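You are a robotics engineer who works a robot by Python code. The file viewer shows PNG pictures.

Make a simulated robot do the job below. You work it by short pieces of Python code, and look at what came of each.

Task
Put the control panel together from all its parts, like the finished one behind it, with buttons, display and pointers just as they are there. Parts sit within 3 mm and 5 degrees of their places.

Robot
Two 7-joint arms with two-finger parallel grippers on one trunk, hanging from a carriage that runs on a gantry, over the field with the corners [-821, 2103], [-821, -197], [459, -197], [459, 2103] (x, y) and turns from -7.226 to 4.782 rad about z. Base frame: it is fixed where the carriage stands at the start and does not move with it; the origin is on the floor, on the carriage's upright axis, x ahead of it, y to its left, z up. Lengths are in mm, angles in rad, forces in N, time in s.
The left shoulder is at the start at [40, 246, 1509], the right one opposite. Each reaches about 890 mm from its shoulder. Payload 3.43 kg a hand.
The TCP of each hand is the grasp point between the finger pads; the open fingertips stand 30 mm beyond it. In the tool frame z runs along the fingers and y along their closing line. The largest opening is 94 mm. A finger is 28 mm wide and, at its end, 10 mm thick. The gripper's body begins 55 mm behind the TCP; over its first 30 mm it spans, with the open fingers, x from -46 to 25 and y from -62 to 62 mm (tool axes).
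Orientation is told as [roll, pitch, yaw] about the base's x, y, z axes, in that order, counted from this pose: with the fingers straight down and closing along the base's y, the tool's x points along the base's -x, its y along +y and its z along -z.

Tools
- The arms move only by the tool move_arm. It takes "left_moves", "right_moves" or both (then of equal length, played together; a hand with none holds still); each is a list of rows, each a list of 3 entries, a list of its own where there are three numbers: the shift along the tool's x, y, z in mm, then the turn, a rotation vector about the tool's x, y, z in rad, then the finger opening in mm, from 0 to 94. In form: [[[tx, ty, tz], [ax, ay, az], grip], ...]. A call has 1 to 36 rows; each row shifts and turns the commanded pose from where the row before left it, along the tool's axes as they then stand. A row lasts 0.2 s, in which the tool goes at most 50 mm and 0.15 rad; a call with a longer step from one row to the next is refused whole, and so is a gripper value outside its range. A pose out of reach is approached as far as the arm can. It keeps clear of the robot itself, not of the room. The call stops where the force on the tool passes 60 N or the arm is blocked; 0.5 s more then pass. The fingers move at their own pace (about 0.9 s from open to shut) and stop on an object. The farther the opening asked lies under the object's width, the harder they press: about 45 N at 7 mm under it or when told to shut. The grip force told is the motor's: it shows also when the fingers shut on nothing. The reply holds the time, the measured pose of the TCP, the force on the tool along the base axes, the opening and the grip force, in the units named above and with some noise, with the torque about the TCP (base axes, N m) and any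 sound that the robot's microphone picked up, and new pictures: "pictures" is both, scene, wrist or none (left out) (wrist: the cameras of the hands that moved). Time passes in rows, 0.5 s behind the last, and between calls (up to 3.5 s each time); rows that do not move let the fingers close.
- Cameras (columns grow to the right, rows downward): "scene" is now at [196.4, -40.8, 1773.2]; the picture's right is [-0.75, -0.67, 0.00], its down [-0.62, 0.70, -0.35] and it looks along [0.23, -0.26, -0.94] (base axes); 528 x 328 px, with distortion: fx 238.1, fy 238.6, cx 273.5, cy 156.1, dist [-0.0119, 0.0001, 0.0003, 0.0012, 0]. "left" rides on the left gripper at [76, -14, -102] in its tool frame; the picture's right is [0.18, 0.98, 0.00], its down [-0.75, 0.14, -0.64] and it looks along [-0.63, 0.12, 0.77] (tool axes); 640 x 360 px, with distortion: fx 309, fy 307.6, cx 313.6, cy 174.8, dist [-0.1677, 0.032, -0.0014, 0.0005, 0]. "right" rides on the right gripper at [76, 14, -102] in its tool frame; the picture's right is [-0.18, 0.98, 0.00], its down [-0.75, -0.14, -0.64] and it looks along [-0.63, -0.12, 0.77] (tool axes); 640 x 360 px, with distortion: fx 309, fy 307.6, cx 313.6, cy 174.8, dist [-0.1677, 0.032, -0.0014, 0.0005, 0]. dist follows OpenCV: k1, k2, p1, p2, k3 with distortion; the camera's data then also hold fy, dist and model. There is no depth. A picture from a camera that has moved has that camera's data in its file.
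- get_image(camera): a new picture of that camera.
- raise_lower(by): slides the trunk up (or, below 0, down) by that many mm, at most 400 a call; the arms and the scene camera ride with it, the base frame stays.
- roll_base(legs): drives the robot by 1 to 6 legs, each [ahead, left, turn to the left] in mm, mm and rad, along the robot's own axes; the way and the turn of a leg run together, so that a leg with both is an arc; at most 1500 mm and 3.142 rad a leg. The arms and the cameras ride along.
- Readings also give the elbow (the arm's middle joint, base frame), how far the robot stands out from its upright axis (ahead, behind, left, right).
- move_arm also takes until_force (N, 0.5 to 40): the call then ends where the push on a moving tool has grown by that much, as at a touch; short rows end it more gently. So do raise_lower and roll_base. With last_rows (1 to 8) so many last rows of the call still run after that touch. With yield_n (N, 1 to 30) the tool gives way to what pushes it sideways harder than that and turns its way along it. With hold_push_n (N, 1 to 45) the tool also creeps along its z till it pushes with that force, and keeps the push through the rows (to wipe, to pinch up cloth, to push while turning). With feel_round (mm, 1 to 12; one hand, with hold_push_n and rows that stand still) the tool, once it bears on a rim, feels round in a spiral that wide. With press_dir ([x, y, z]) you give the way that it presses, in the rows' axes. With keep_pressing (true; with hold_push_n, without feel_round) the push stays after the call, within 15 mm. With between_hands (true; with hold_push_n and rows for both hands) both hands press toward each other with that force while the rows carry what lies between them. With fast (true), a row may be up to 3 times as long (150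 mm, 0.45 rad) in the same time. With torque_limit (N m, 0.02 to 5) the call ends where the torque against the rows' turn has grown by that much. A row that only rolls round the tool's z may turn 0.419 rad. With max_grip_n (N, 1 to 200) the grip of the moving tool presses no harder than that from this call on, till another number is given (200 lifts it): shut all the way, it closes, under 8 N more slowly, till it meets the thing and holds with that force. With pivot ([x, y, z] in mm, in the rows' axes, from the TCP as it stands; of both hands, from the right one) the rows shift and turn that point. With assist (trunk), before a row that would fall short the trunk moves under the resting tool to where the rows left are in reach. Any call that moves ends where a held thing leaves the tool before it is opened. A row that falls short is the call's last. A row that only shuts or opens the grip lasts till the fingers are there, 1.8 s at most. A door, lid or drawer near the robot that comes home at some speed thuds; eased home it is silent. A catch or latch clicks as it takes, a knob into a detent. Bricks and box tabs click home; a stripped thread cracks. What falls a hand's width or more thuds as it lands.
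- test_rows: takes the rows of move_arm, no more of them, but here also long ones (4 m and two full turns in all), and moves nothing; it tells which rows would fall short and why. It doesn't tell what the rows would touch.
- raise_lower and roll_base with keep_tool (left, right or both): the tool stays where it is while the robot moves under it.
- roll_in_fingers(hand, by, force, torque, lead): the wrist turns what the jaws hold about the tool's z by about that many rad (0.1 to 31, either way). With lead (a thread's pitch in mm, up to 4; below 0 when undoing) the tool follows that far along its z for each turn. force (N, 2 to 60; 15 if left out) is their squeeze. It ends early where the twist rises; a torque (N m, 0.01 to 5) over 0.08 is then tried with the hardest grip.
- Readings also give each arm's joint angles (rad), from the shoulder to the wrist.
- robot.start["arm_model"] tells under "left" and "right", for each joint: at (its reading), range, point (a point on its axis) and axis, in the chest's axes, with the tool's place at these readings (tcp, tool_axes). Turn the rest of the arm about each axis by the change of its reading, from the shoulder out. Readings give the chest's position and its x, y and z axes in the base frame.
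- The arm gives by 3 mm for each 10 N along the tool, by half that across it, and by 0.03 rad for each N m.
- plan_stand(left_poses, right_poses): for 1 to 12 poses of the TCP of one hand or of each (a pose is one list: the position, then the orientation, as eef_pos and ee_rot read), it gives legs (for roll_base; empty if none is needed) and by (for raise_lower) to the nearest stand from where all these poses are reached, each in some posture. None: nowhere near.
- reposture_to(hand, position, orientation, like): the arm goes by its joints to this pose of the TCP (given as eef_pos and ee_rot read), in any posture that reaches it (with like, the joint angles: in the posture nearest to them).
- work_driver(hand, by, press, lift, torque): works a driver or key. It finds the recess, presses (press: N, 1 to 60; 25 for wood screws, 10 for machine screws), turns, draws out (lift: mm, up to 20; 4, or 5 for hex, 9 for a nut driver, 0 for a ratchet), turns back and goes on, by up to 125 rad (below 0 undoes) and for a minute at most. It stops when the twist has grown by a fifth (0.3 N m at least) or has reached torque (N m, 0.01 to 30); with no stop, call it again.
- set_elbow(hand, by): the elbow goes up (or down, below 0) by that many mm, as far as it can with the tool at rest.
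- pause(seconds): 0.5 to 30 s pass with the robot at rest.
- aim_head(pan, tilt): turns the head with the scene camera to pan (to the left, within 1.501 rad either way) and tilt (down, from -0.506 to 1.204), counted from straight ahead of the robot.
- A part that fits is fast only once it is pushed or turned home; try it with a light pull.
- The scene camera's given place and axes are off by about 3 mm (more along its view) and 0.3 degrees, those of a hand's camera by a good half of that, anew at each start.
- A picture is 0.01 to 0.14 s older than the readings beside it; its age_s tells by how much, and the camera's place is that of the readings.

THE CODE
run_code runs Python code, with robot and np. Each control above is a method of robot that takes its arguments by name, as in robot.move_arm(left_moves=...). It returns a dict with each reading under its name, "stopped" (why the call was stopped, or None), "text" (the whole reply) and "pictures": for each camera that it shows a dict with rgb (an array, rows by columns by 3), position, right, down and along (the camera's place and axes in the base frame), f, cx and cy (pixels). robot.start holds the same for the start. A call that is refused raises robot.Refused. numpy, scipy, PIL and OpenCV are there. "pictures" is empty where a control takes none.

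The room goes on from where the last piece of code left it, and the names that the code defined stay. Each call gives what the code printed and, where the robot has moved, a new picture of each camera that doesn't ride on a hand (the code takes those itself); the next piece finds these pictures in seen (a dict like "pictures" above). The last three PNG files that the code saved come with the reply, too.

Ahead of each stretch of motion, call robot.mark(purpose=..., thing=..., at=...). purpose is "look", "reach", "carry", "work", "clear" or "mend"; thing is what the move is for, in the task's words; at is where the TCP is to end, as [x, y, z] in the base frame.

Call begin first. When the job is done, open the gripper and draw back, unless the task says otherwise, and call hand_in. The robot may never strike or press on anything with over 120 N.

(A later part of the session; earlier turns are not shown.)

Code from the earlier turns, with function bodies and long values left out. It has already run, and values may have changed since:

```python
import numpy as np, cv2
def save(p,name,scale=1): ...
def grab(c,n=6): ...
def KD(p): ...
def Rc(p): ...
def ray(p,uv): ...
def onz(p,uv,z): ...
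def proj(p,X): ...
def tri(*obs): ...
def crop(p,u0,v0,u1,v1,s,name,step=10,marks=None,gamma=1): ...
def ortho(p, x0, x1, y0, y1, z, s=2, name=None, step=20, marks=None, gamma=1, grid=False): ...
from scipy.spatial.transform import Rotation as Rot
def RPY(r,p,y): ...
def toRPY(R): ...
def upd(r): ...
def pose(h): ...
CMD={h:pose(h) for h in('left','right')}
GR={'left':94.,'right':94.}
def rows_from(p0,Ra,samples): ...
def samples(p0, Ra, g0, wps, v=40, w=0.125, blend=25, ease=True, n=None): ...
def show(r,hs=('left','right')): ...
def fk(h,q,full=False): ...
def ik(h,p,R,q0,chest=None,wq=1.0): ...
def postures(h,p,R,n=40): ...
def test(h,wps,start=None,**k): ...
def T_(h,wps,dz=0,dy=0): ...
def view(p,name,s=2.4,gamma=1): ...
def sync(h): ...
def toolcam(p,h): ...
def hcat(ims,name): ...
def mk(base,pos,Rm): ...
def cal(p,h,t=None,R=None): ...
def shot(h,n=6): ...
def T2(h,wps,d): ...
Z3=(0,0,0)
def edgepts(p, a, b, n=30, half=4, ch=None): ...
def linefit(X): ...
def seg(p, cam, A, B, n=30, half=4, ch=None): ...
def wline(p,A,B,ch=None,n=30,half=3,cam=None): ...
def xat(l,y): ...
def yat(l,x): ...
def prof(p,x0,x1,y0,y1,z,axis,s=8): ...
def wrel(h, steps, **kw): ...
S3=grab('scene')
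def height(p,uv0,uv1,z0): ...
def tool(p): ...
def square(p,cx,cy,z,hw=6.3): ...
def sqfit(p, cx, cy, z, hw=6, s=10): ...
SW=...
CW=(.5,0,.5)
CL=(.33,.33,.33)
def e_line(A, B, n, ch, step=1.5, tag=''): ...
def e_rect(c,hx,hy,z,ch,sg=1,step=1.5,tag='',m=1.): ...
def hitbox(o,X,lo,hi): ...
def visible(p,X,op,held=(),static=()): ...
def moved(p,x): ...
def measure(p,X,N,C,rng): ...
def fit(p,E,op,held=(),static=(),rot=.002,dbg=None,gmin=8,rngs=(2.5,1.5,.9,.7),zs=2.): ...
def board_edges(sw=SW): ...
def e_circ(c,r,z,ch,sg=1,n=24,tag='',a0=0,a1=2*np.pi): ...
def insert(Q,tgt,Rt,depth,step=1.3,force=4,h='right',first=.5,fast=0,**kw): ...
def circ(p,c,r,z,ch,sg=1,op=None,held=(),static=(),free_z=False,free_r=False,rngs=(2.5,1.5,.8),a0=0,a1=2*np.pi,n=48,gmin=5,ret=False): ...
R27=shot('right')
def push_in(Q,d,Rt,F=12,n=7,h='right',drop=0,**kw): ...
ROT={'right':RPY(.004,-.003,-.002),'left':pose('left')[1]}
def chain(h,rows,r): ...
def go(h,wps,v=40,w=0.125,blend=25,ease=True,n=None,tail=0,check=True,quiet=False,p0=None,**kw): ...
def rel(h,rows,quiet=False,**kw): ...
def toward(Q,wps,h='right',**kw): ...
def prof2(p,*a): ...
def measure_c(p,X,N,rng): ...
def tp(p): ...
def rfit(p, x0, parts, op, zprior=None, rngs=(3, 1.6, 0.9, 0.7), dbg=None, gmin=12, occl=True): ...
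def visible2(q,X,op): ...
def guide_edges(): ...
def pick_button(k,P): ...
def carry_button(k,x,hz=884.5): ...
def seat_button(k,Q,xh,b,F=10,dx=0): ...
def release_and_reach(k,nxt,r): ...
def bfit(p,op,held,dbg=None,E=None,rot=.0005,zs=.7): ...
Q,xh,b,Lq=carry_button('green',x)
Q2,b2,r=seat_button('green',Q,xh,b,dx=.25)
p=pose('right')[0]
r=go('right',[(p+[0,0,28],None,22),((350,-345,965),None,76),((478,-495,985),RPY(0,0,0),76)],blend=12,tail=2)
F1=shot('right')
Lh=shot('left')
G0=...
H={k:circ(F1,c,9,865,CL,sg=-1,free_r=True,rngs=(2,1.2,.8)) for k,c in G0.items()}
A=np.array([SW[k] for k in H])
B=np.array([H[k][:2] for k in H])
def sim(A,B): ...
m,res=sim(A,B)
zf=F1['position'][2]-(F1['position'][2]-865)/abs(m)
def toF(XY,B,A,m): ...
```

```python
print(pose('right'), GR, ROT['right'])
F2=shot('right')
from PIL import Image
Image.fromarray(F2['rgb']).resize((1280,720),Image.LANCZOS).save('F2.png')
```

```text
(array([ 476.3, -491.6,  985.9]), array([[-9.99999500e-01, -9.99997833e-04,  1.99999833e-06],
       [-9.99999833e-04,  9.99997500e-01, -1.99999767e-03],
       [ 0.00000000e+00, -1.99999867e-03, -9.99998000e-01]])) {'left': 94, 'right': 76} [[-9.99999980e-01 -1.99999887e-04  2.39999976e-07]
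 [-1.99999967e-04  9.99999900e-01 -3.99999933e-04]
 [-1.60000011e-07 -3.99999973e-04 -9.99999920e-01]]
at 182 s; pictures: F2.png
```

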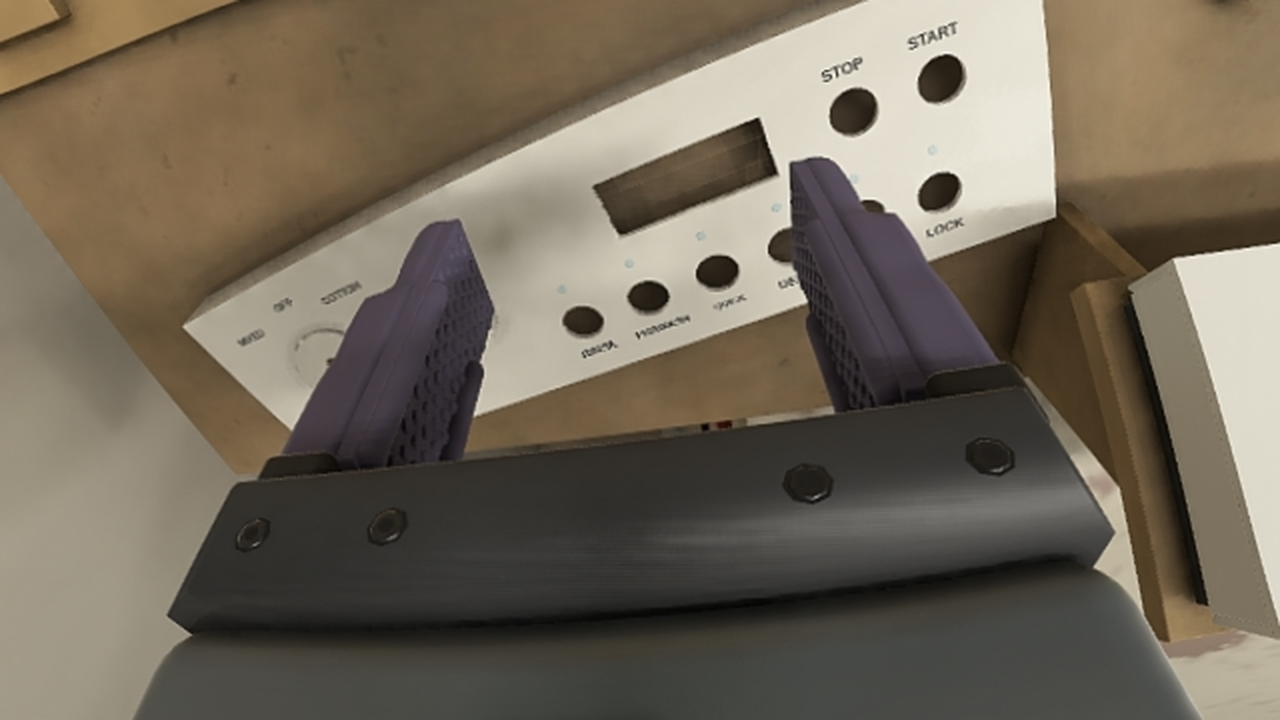

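```python
print('H',H);print('m',m);print('zf',zf)
S5=grab('scene')
Image.fromarray(S5['rgb']).resize((1320,820),Image.LANCZOS).save('S5.png')
ortho(F2,400,680,-760,-290,863.1,2.5,'F2o.png',gamma=1)
```

```text
H {'blue': array([ 564.0554698 , -529.23716478,  865.        ,    8.99439362]), 'white': array([ 555.74928798, -498.30653048,  865.        ,    8.5300594 ]), 'yellow': array([ 548.87000807, -467.61207988,  865.        ,    8.97983798]), 'black': array([ 525.95555581, -374.95351266,  865.        ,    9.13934444]), 'red': array([ 487.83623912, -411.13112421,  865.        ,    9.09635456]), 'green': array([ 479.64089773, -378.35850785,  865.        ,    9.11087707])}
m (-0.9627304930156246-0.23665045119605424j)
zf 863.0903739603928
at 182 s; pictures: S5.png, F2o.png
```

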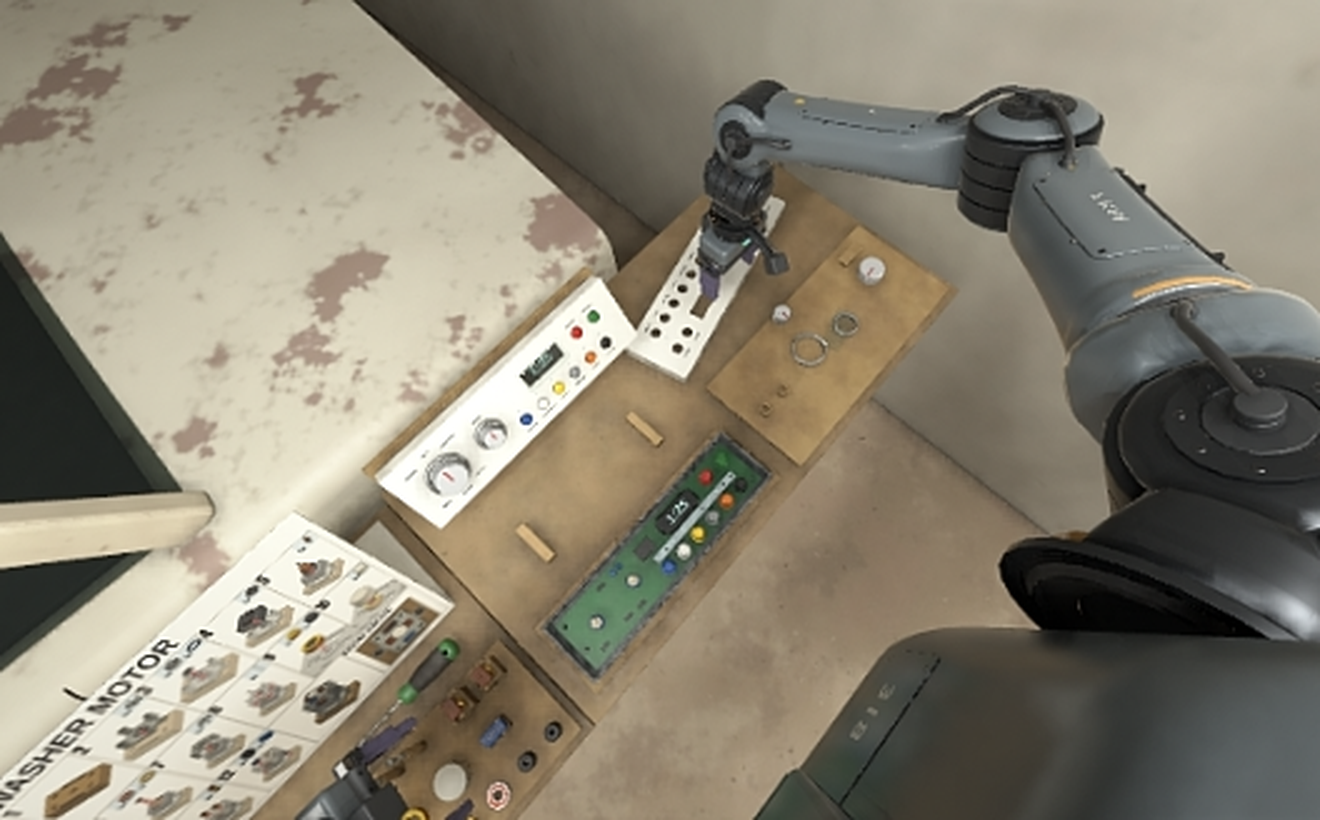

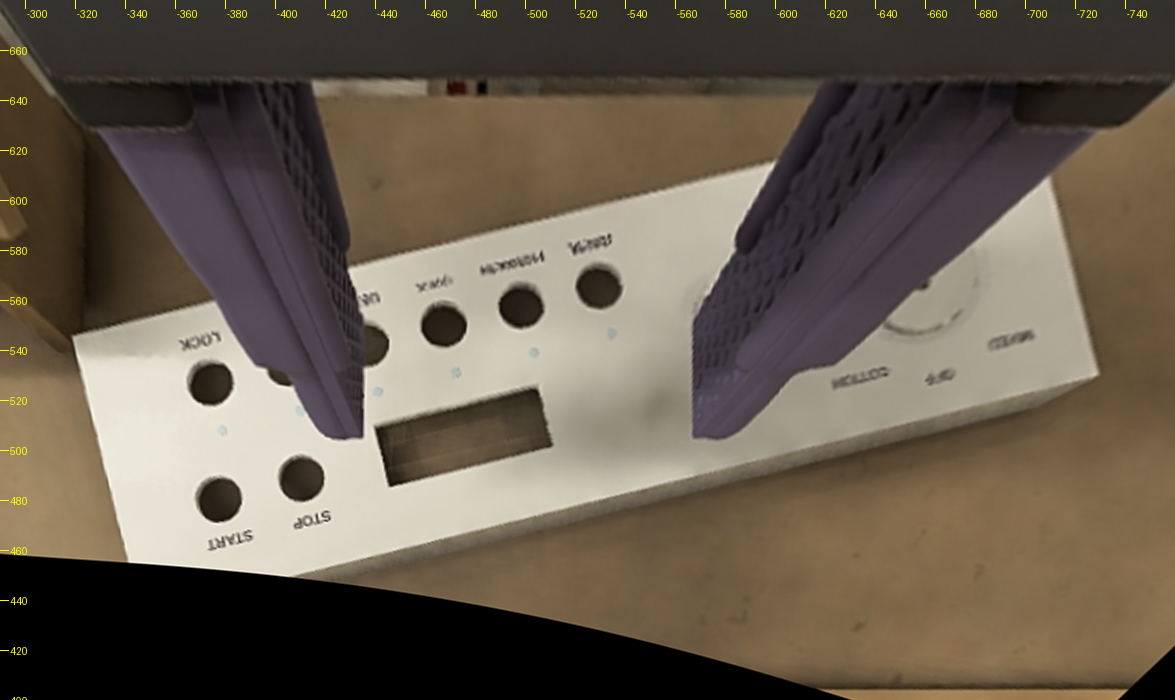

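```python
print(SW, CL, CW)
HF={'blue':(252.95,-110.6),'white':(252.95,-142.6),'yellow':(252.95,-174.6),'grey':(252.95,-206.6),'orange':(252.95,-238.6),'black':(252.95,-270.6),'red':(299.1,-244.7),'green':(299.05,-278.65)}
ks=['blue','yellow','black','red','green']
B=np.array([circ(F2,onz(F2,proj(F2,H[k][:3]),863.1),9,863.1,CL,sg=-1,free_r=True)[:2] for k in ks]);A=np.array([HF[k] for k in ks])
m2,res=sim(A,B);print(abs(m2),np.angle(m2),np.abs(res).round(2))
m2/=abs(m2)
def F2W(XY,A=A,B=B,m=m2):
    w=((np.array(XY,float)[...,:2]-A.mean(0))@[1,1j])*m;return np.stack([w.real,w.imag],-1)+B.mean(0)
print('grasp',F2W((253.5,-163)),np.angle(m2)+np.pi/2)
print('corners',F2W([(221.4,74),(334.6,74),(334.6,-320.2),(221.4,-320.2)]).round(1))
crop(F2,280,45,400,130,9,'a.png',gamma=.6)
ortho(F2,440,620,-560,-390,863.1,6,'b.png',gamma=.7,marks=F2W([(285.5,-144),(310.4,-144),(310.4,-211.3),(285.5,-211.3),(221.4,-163),(253.5,-163),(221.4,-140),(334.6,-163)]))
```

```text
{'blue': (252.95, -110.6), 'white': (252.95, -142.6), 'yellow': (252.95, -174.6), 'grey': (252.95, -206.6), 'orange': (252.95, -238.6), 'black': (252.95, -270.6), 'red': (299.1, -244.7), 'green': (299.05, -278.65)} (0.33, 0.33, 0.33) (0.5, 0, 0.5)
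circ [ 565.45 -529.7   863.1     9.08] n 43 med 0.09
circ [ 550.12 -467.52  863.1     9.06] n 47 med 0.17
circ [ 527.01 -374.07  863.1     9.22] n 45 med 0.1
circ [ 488.57 -410.55  863.1     9.18] n 48 med 0.1
circ [ 480.3  -377.5   863.1     9.19] n 48 med 0.1
1.0010334012518423 -2.8991660463429185 [0.05 0.02 0.15 0.16 0.04]
grasp [ 552.34953052 -478.85409914] -1.328369719548022
corners [[ 640.4 -701.2]
 [ 530.5 -728.4]
 [ 435.9 -345.7]
 [ 545.8 -318.5]]
at 182 s; pictures: a.png, b.png
```

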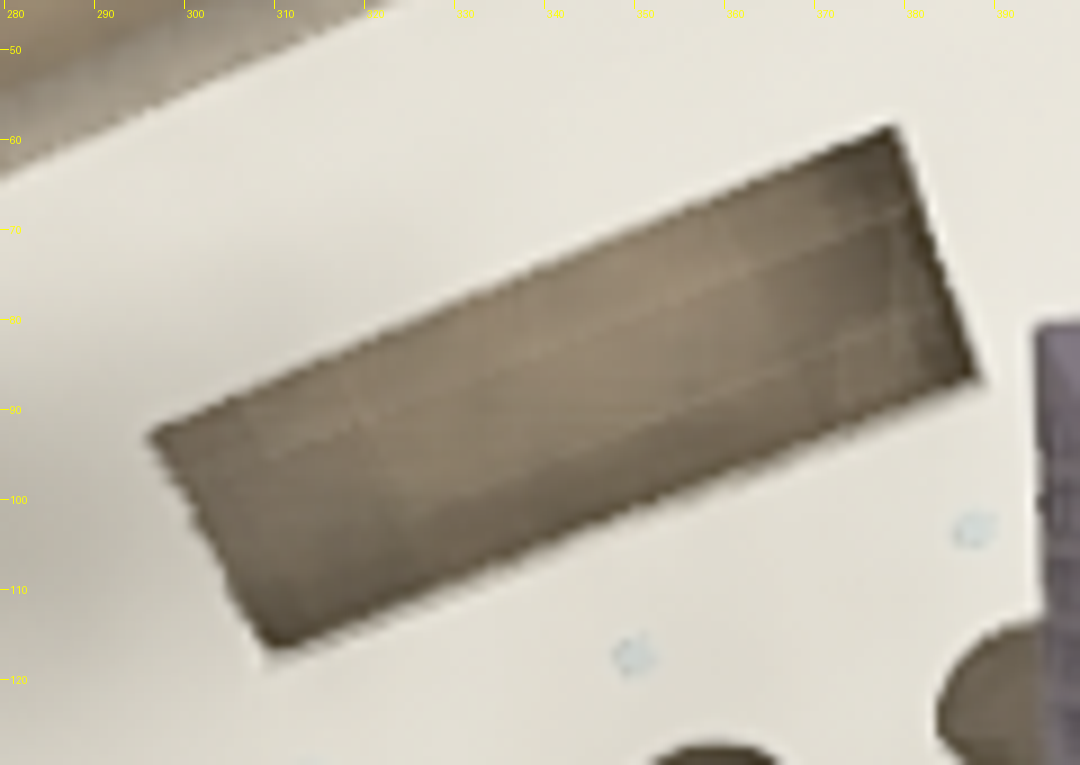

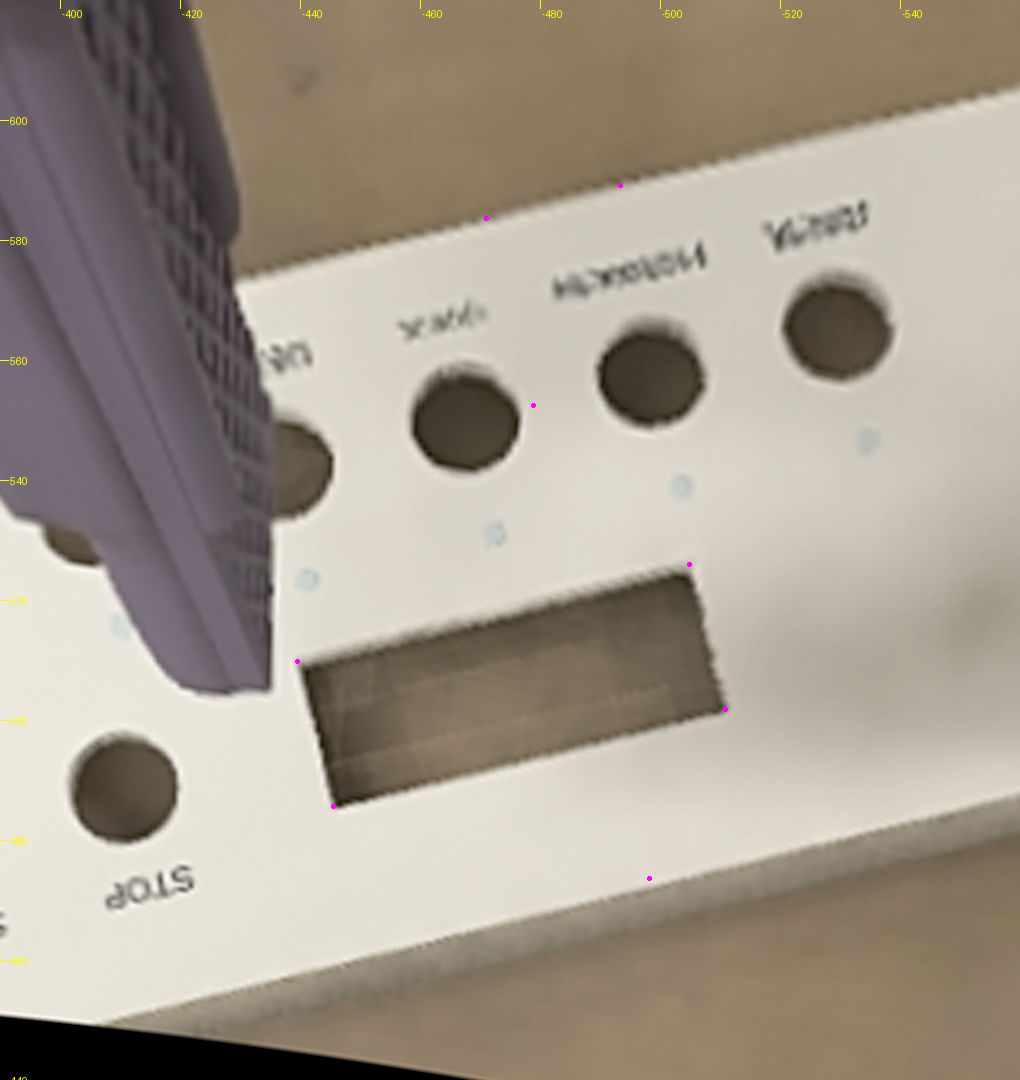

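```python
gF=F2W((253.5,-163));yF=np.angle(m2)+np.pi/2
robot.mark(purpose='reach',thing='fascia',at=[float(gF[0]),float(gF[1]),888.8])
r=go('right',[((*gF,925),RPY(0,0,yF),76),((*gF,902),None,None)],v=30,w=.135,blend=18,tail=1)
F3=shot('right')
print(F3['t'],Rot.from_matrix(F3['R']@RPY(0,0,yF).T).as_rotvec())
Image.fromarray(F3['rgb']).resize((1280,720),Image.LANCZOS).save('a.png')
```

```text
t=185.1 stopped=None
 right p=[554.0, -480.1, 903.0] rpy=[-0.003, -0.002, -1.327] F=[-0.2, -0.1, -0.1] M=[0.02, 0.01, 0.0] open=75.6 gf=0.1 q=[0.85, 0.37, -0.21, 0.11, -0.62, -0.84, 1.68]
 | right joints allow a turn about the tool's z of: [1.396, -4.712]
 rows 14 err [ 1.7 -1.2  1. ]
[ 554.  -480.1  903. ] [-0.00266336  0.00243033  0.00136672]
at 185 s; pictures: scene, a.png
```

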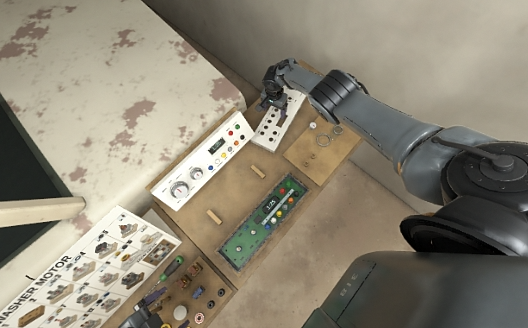

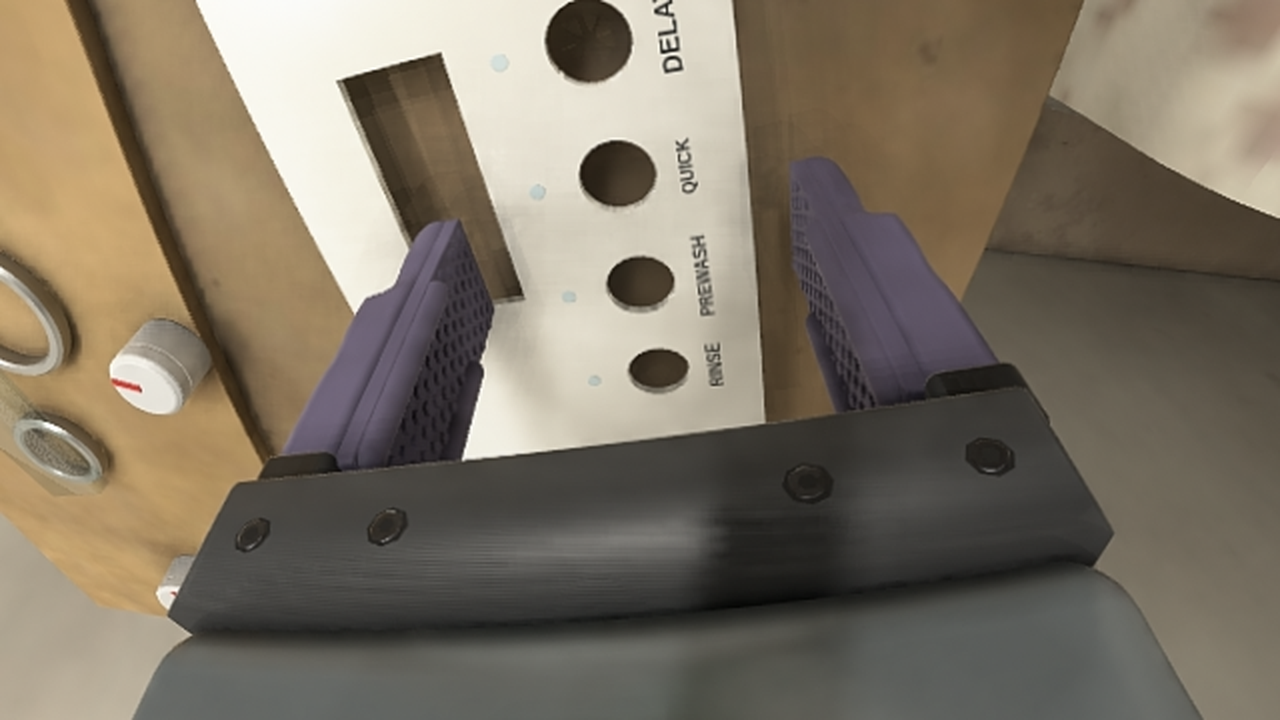

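```python
ZF=885.5
def inframe(p,Rw,tw):
    # p expressed in a frame: Xf = Rw@X+tw
    q=dict(p);q['t']=Rw@p['t']+tw;q['R']=Rw@p['R'];return moved(q,np.zeros(6))
Rw=Rot.from_rotvec([0,0,-np.angle(m2)]).as_matrix()
tw=np.r_[A.mean(0),ZF]-Rw@np.r_[B.mean(0),863.1]
Q3=inframe(F3,Rw,tw);print(Q3['t'])
hs={k:circ(Q3,HF[k],9,ZF,CL,sg=-1,free_r=True,op=76,gmin=3) for k in ['blue','white','yellow','grey']}
ortho(Q3,200,345,-230,-85,ZF,7,'a.png',step=10,gamma=1.5,marks=[HF[k] for k in hs])
```

```text
[ 252.19688274 -161.39432137  925.4       ]
circ [ 252.93 -110.    885.5     9.18] n 47 med 0.08
circ [ 252.9  -142.72  885.5     8.66] n 42 med 0.24
circ [ 252.79 -174.61  885.5     8.76] n 48 med 0.16
circ [ 252.86 -206.26  885.5     9.11] n 37 med 0.09
at 185 s; pictures: a.png
```

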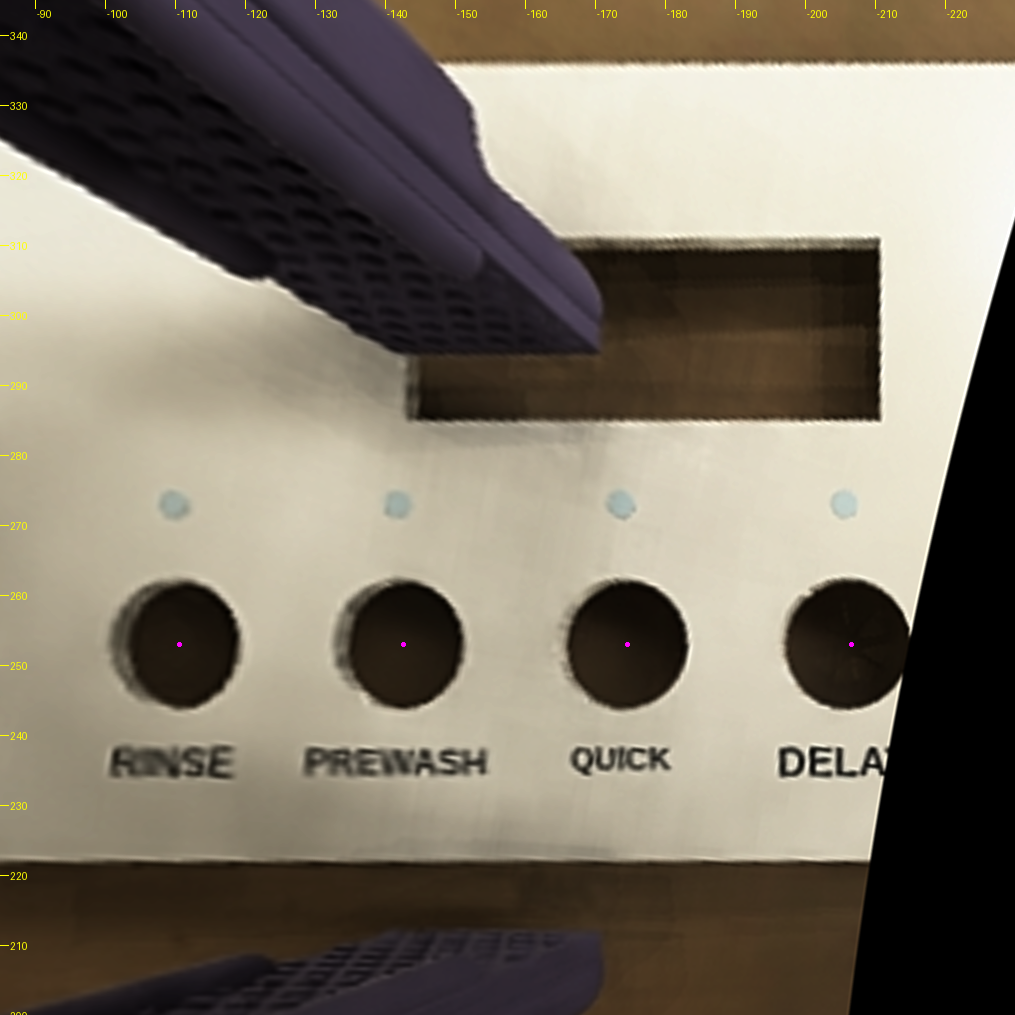

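```python
def fascia_edges():
    E=[]
    for k in ['blue','white','yellow','grey']:
        E+=e_circ(HF[k],9,ZF,CL,sg=-1,n=20,tag=k,a0=np.pi+.35,a1=2*np.pi-.35)
        E+=e_circ((273,HF[k][1]),2,ZF,(1.5,0,0),sg=-1,n=10,tag='dot')
    E+=e_line((222,-215,ZF),(222,-85,ZF),(1,0,0),CL,tag='front')
    E+=e_line((336,-225,ZF),(336,-150,ZF),(-1,0,0),CL,tag='back')
    E+=e_line((285,-210,ZF),(285,-146,ZF),(-1,0,0),CL,tag='win')
    E+=e_line((286,-211.7,ZF),(310,-211.7,ZF),(0,-1,0),CL,tag='winy')
    return E
EF=fascia_edges()
Q3f=fit(Q3,EF,76,rot=.006,dbg='a.png',gmin=6)
Rt=RPY(0,0,np.pi/2)
print(Rot.from_matrix(Rt@Q3f['R'].T).as_rotvec())
```

```text
fit dt [ 0.2  -0.77  0.39] dr [-0.0001  0.0033 -0.0024] n 290 med 0.14 TCP [ 252.39 -162.16  925.79]
    {'back': (-0.02, 46), 'blue': (0.04, 20), 'dot': (0.06, 40), 'front': (-0.03, 77), 'grey': (-0.03, 9), 'white': (-0.07, 20), 'win': (0.04, 42), 'winy': (0.17, 16), 'yellow': (-0.18, 20)}
[-0.00187157 -0.00025643  0.00103935]
at 185 s; pictures: a.png
```

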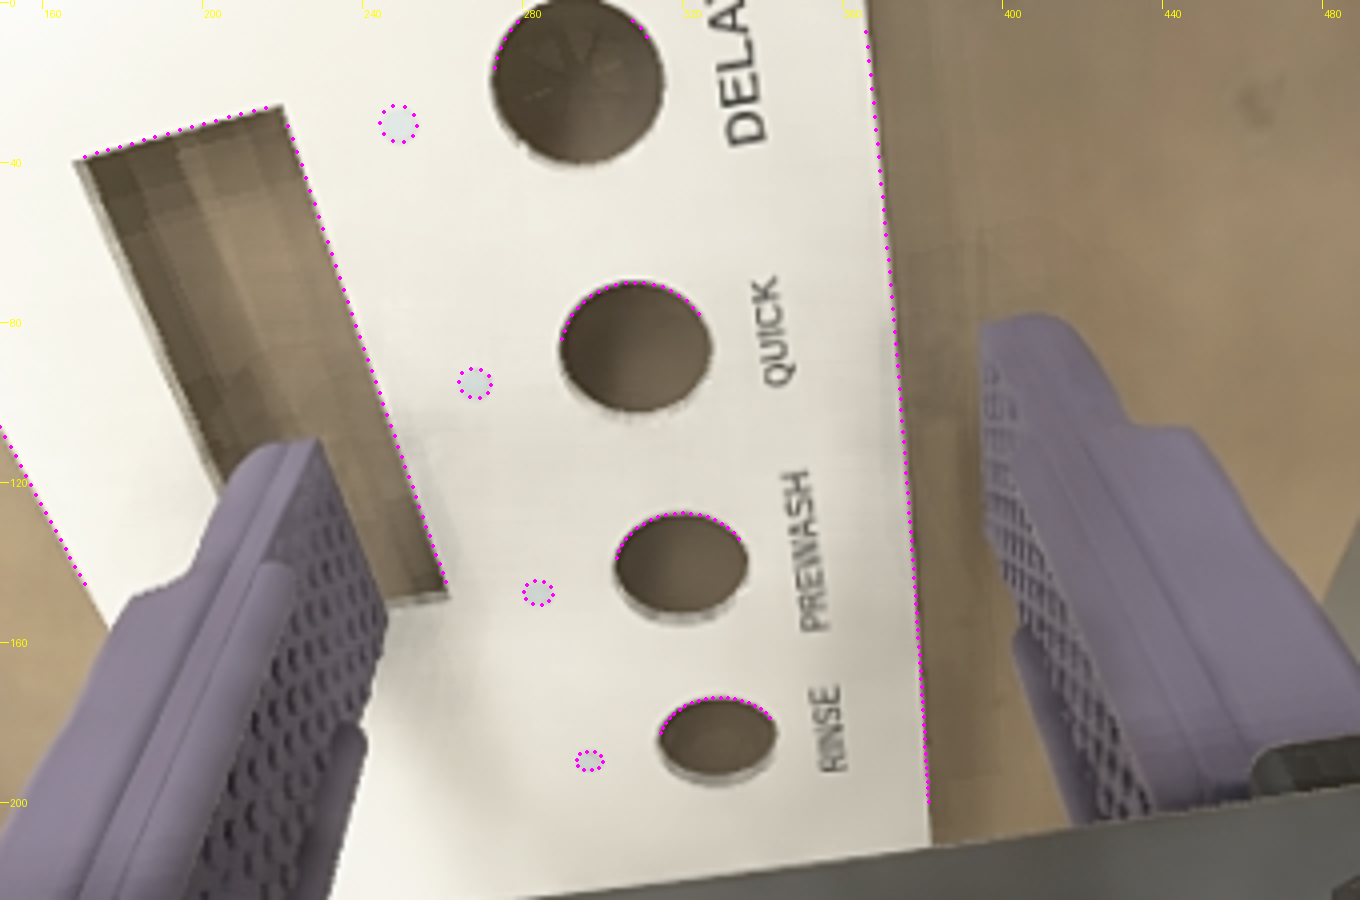

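```python
d=np.array([253.5,-163,ZF+25.4])-Q3f['t'];R=Q3f['R'];w=Rot.from_matrix(Rt@R.T).as_rotvec()
dl=R.T@d
r=rel('right',[(dl*[.7,.7,.3],R.T@w,76),(dl*[.3,.3,.45],Z3,74),(dl*[0,0,.25],Z3,70),(Z3,Z3,54)])
F4=shot('right');Q4=fit(inframe(F4,Rw,tw),EF,62,rot=.008,dbg='a.png',gmin=6)
print(Rot.from_matrix(Rt@Q4['R'].T).as_rotvec())
```

```text
t=186.6 stopped=None
 right p=[551.4, -479.5, 888.1] rpy=[-0.003, -0.001, -1.327] F=[-0.9, -1.1, 1.1] M=[0.0, -0.01, 0.06] open=62.6 gf=41.0 q=[0.8, 0.33, -0.02, 0.14, -0.42, -0.92, 1.44]
 | right joints allow a turn about the tool's z of: [1.745, -4.363]
fit dt [-1.06 -1.27 -0.36] dr [ 0.0029  0.0033 -0.003 ] n 230 med 0.19 TCP [ 253.52 -163.87  910.14]
    {'back': (-0.02, 49), 'blue': (0.0, 20), 'dot': (0.08, 30), 'front': (-0.05, 35), 'grey': (-0.14, 20), 'white': (-0.01, 20), 'win': (0.03, 20), 'winy': (0.23, 16), 'yellow': (-0.07, 20)}
[-0.00389656 -0.00030501  0.00165917]
at 187 s; pictures: scene, a.png
```

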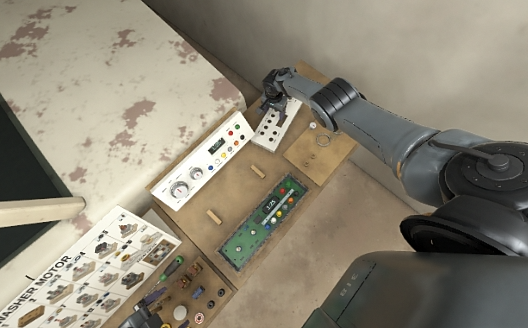

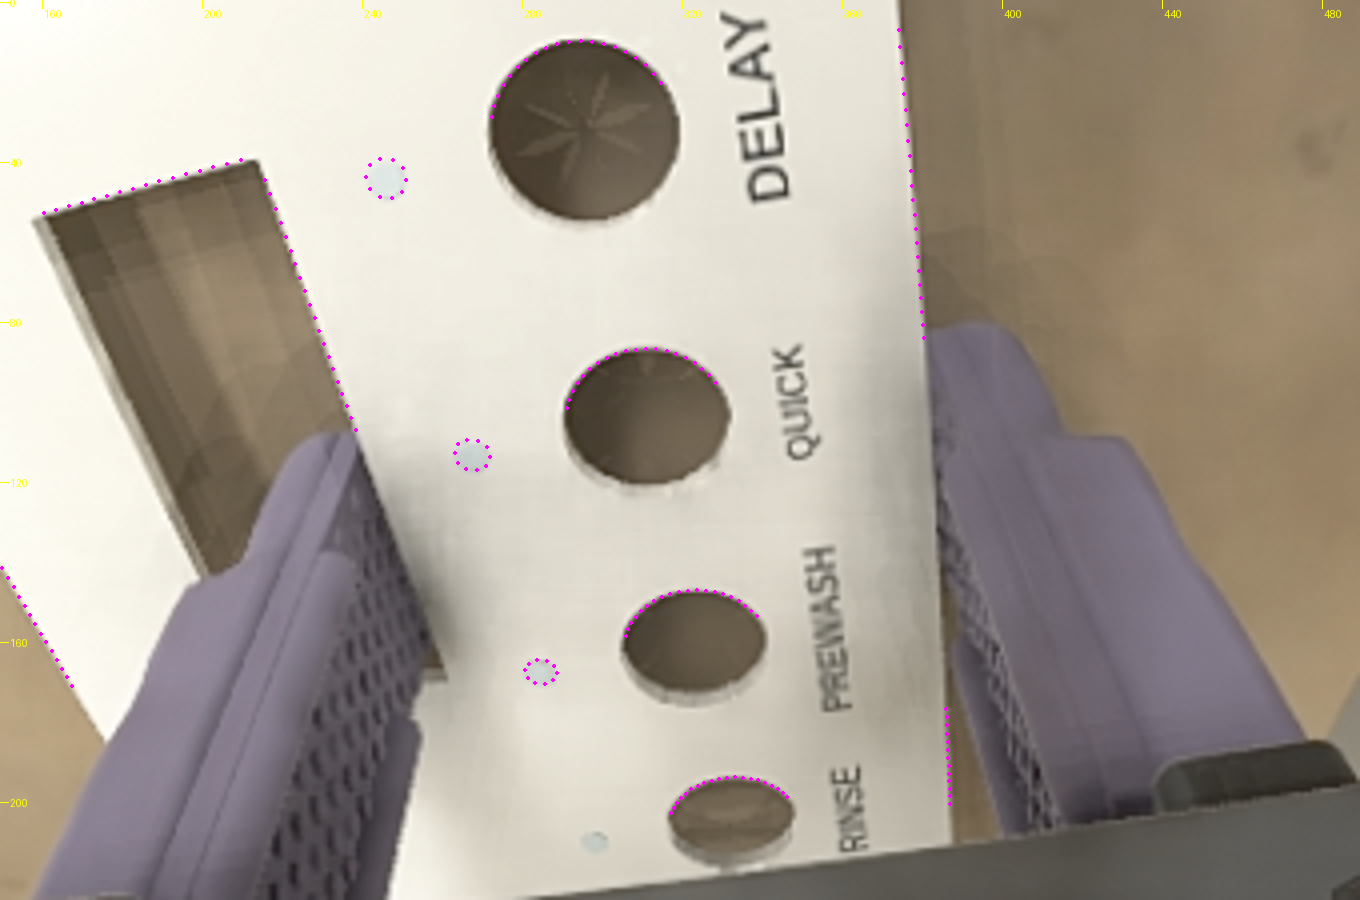

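```python
PF=np.array([(222,74),(336,74),(336,-320.2),(222,-320.2)])-Q4['t'][:2]
def outline(p,R,n=40):
    yaw=np.arctan2(-R[1,0],-R[0,0]);a=yaw-np.pi/2
    c=np.concatenate([np.linspace(PF[i],PF[(i+1)%4],n) for i in range(4)])
    return c@np.array([[np.cos(a),np.sin(a)],[-np.sin(a),np.cos(a)]])+p[:2],yaw
def dbox(P,x0,x1,y0,y1):
    dx=np.maximum(np.maximum(x0-P[:,0],P[:,0]-x1),0);dy=np.maximum(np.maximum(y0-P[:,1],P[:,1]-y1),0);return np.hypot(dx,dy).min()
p0=pose('right')[0]
leg1=[((p0[0]-1,p0[1]-3,p0[2]+10),None,None),((535,-505,915),None,None)]
leg2=[((505,-505,945),RPY(0,0,-1.15),None),((330,-480,970),RPY(0,0,-.15),None),((250,-400,972),RPY(0,0,.75),None),((245,-260,970),RPY(0,0,1.35),None),((253.5,-164,965),RPY(0,0,np.pi/2),None),((253.5,-164,945),None,None)]
sm=samples(p0,ROT['right'],54,leg1+leg2,v=32,w=.115,blend=20)
for q,R,g in sm:
    P,yaw=outline(q,R);print(q.round(0),round(yaw,2),'bottom',round(q[2]-48.2),'panel',round(dbox(P,512,700,-324,80)),'housing',round(dbox(P,225,333,-314,72)),'xmax',round(P[:,0].max()),'xmin',round(P[:,0].min()),'ymin',round(P[:,1].min()))
print(len(sm))
```

```text
[ 548. -486.  899.] -1.33 bottom 851 panel 3 housing 105 xmax 636 xmin 430 ymin -737
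[ 533. -502.  917.] -1.32 bottom 868 panel 18 housing 99 xmax 623 xmin 415 ymin -752
[ 515. -505.  935.] -1.21 bottom 886 panel 33 housing 89 xmax 629 xmin 383 ymin -757
[ 496. -504.  946.] -1.1 bottom 898 panel 64 housing 87 xmax 632 xmin 352 ymin -753
[ 477. -501.  949.] -0.99 bottom 901 panel 95 housing 79 xmax 634 xmin 322 ymin -745
[ 458. -498.  952.] -0.88 bottom 904 panel 122 housing 65 xmax 634 xmin 294 ymin -734
[ 438. -495.  955.] -0.77 bottom 906 panel 143 housing 52 xmax 631 xmin 269 ymin -720
[ 419. -493.  957.] -0.66 bottom 909 panel 159 housing 58 xmax 626 xmin 245 ymin -703
[ 400. -490.  960.] -0.55 bottom 912 panel 169 housing 68 xmax 619 xmin 223 ymin -684
[ 380. -487.  963.] -0.44 bottom 915 panel 172 housing 78 xmax 609 xmin 204 ymin -663
[ 361. -484.  966.] -0.33 bottom 917 panel 169 housing 90 xmax 596 xmin 186 ymin -639
[ 342. -482.  968.] -0.22 bottom 920 panel 159 housing 107 xmax 581 xmin 171 ymin -613
[ 327. -476.  970.] -0.11 bottom 922 panel 139 housing 119 xmax 566 xmin 162 ymin -583
[ 316. -466.  970.] 0.0 bottom 922 panel 110 housing 121 xmax 555 xmin 160 ymin -549
[ 307. -457.  971.] 0.11 bottom 922 panel 74 housing 107 xmax 552 xmin 148 ymin -556
[ 297. -447.  971.] 0.22 bottom 923 panel 39 housing 90 xmax 547 xmin 137 ymin -562
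[ 287. -437.  971.] 0.33 bottom 923 panel 12 housing 69 xmax 539 xmin 129 ymin -566
[ 277. -427.  971.] 0.44 bottom 923 panel 19 housing 47 xmax 527 xmin 122 ymin -569
[ 267. -417.  972.] 0.56 bottom 923 panel 19 housing 22 xmax 513 xmin 118 ymin -570
[ 258. -408.  972.] 0.67 bottom 924 panel 17 housing 0 xmax 496 xmin 115 ymin -569
[ 251. -393.  972.] 0.78 bottom 924 panel 34 housing 0 xmax 478 xmin 117 ymin -561
[ 249. -368.  972.] 0.89 bottom 923 panel 49 housing 0 xmax 463 xmin 126 ymin -541
[ 248. -342.  971.] 1.0 bottom 923 panel 66 housing 0 xmax 446 xmin 137 ymin -519
[ 247. -317.  971.] 1.11 bottom 923 panel 85 housing 0 xmax 427 xmin 149 ymin -493
[ 246. -291.  970.] 1.22 bottom 922 panel 106 housing 0 xmax 406 xmin 162 ymin -466
[ 246. -265.  970.] 1.33 bottom 922 panel 129 housing 0 xmax 383 xmin 177 ymin -436
[ 247. -236.  969.] 1.41 bottom 921 panel 144 housing 0 xmax 368 xmin 190 ymin -403
[ 250. -205.  967.] 1.48 bottom 919 panel 158 housing 0 xmax 354 xmin 204 ymin -369
[ 252. -176.  964.] 1.55 bottom 916 panel 171 housing 0 xmax 341 xmin 217 ymin -335
[ 254. -164.  954.] 1.57 bottom 906 panel 176 housing 2 xmax 336 xmin 222 ymin -320
[ 254. -164.  945.] 1.57 bottom 897 panel 176 housing 2 xmax 336 xmin 222 ymin -320
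31
at 187 s; pictures: none, as the robot has not moved
```

```python
robot.mark(purpose='carry',thing='fascia',at=[253.5,-164,910])
leg1=[((p0[0]-2,p0[1]-4,p0[2]+12),None,None),((535,-508,916),None,None)]
r=go('right',leg1,v=11,w=.1,blend=6)
F5=shot('right')
def held(F,Qprev,op,E,**kw):
    q=dict(F);q['t']=Qprev['t'].copy();q['R']=Qprev['R'].copy();return fit(moved(q,np.zeros(6)),E,op,**kw)
Q5=held(F5,Q4,62,EF,rot=.03,dbg='a.png',gmin=6)
print(Rot.from_matrix(Rt@Q5['R'].T).as_rotvec())
```

```text
t=188.3 stopped=None
 right p=[534.9, -507.7, 915.6] rpy=[0.0, 0.0, -1.328] F=[-0.3, -0.3, -2.5] M=[0.12, -0.07, 0.02] open=62.6 gf=41.9 q=[0.64, 0.43, -0.01, 0.48, -0.74, -1.03, 1.73]
 | right joints allow a turn about the tool's z of: [3.142, -4.887]
 rows 7 err [-0.1  0.3 -0.4]
fit dt [0.02 0.01 0.04] dr [0.0001 0.0007 0.0001] n 230 med 0.19 TCP [ 253.54 -163.85  910.19]
    {'back': (-0.03, 49), 'blue': (0.02, 20), 'dot': (0.07, 30), 'front': (-0.04, 35), 'grey': (-0.15, 20), 'white': (-0.01, 20), 'win': (0.03, 20), 'winy': (0.23, 16), 'yellow': (-0.07, 20)}
[-0.00400903 -0.00096064  0.00160972]
at 188 s; pictures: scene, a.png
```

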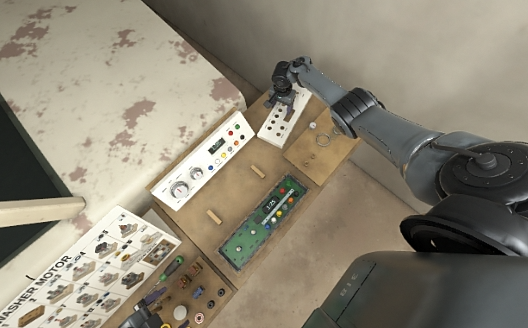

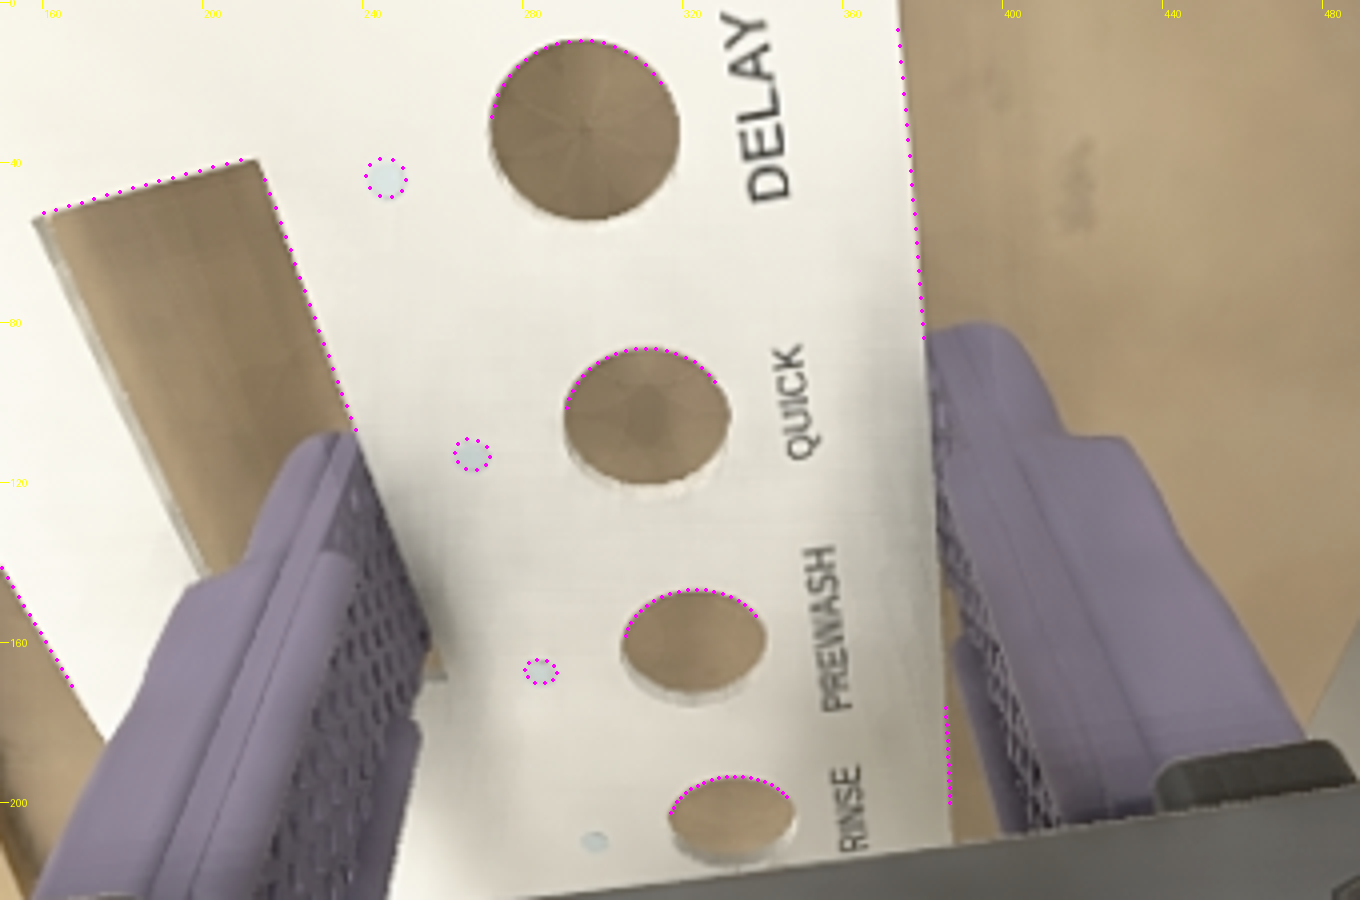

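```python
p0=pose('right')[0];RF=Q5['R'];tF=Q5['t']
leg2=[((510,-515,945),RPY(0,0,-1.18),None),((330,-515,970),RPY(0,0,-.15),None),((238,-455,972),RPY(0,0,.65),None),((238,-290,971),RPY(0,0,1.33),None),((tF[0],tF[1],968),RF,None),((tF[0],tF[1],939),None,None)]
sm=samples(p0,ROT['right'],54,leg2,v=30,w=.11,blend=16)
cl=[(round(dbox(outline(q,R)[0],512,700,-324,80)),round(q[2]-48.2)) for q,R,g in sm];print(len(sm),cl)
print([s[0].round(0).tolist() for s in sm[-5:]])
assert min(c[0] for c in cl)>=20
r=go('right',leg2,v=30,w=.11,blend=16,tail=1)
F6=shot('right');L6=shot('left')
Image.fromarray(F6['rgb']).resize((1280,720),Image.LANCZOS).save('a.png')
crop(L6,200,40,400,240,5,'b.png',step=20)
```

```text
32 [(27, 877), (49, 895), (80, 900), (111, 902), (138, 905), (161, 907), (179, 910), (191, 912), (198, 915), (198, 918), (192, 920), (176, 922), (150, 922), (117, 922), (85, 923), (57, 923), (49, 923), (57, 923), (58, 924), (44, 924), (54, 924), (68, 923), (85, 923), (103, 923), (124, 923), (140, 923), (149, 922), (157, 921), (166, 920), (176, 915), (176, 899), (176, 891)]
[[246.0, -221.0, 969.0], [250.0, -192.0, 969.0], [253.0, -168.0, 963.0], [254.0, -164.0, 948.0], [254.0, -164.0, 939.0]]
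t=195.2 stopped=None
 right p=[253.6, -165.3, 938.8] rpy=[-0.005, -0.011, 1.569] F=[0.2, 0.0, -1.8] M=[0.04, 0.02, 0.04] open=62.6 gf=41.7 q=[0.54, 0.62, -1.39, 1.84, -1.23, -0.89, 0.97]
 | right joints allow a turn about the tool's z of: [2.269, -4.538]
 rows 33 err [ 0.1 -1.4 -0.2]
at 195 s; pictures: scene, a.png, b.png
```

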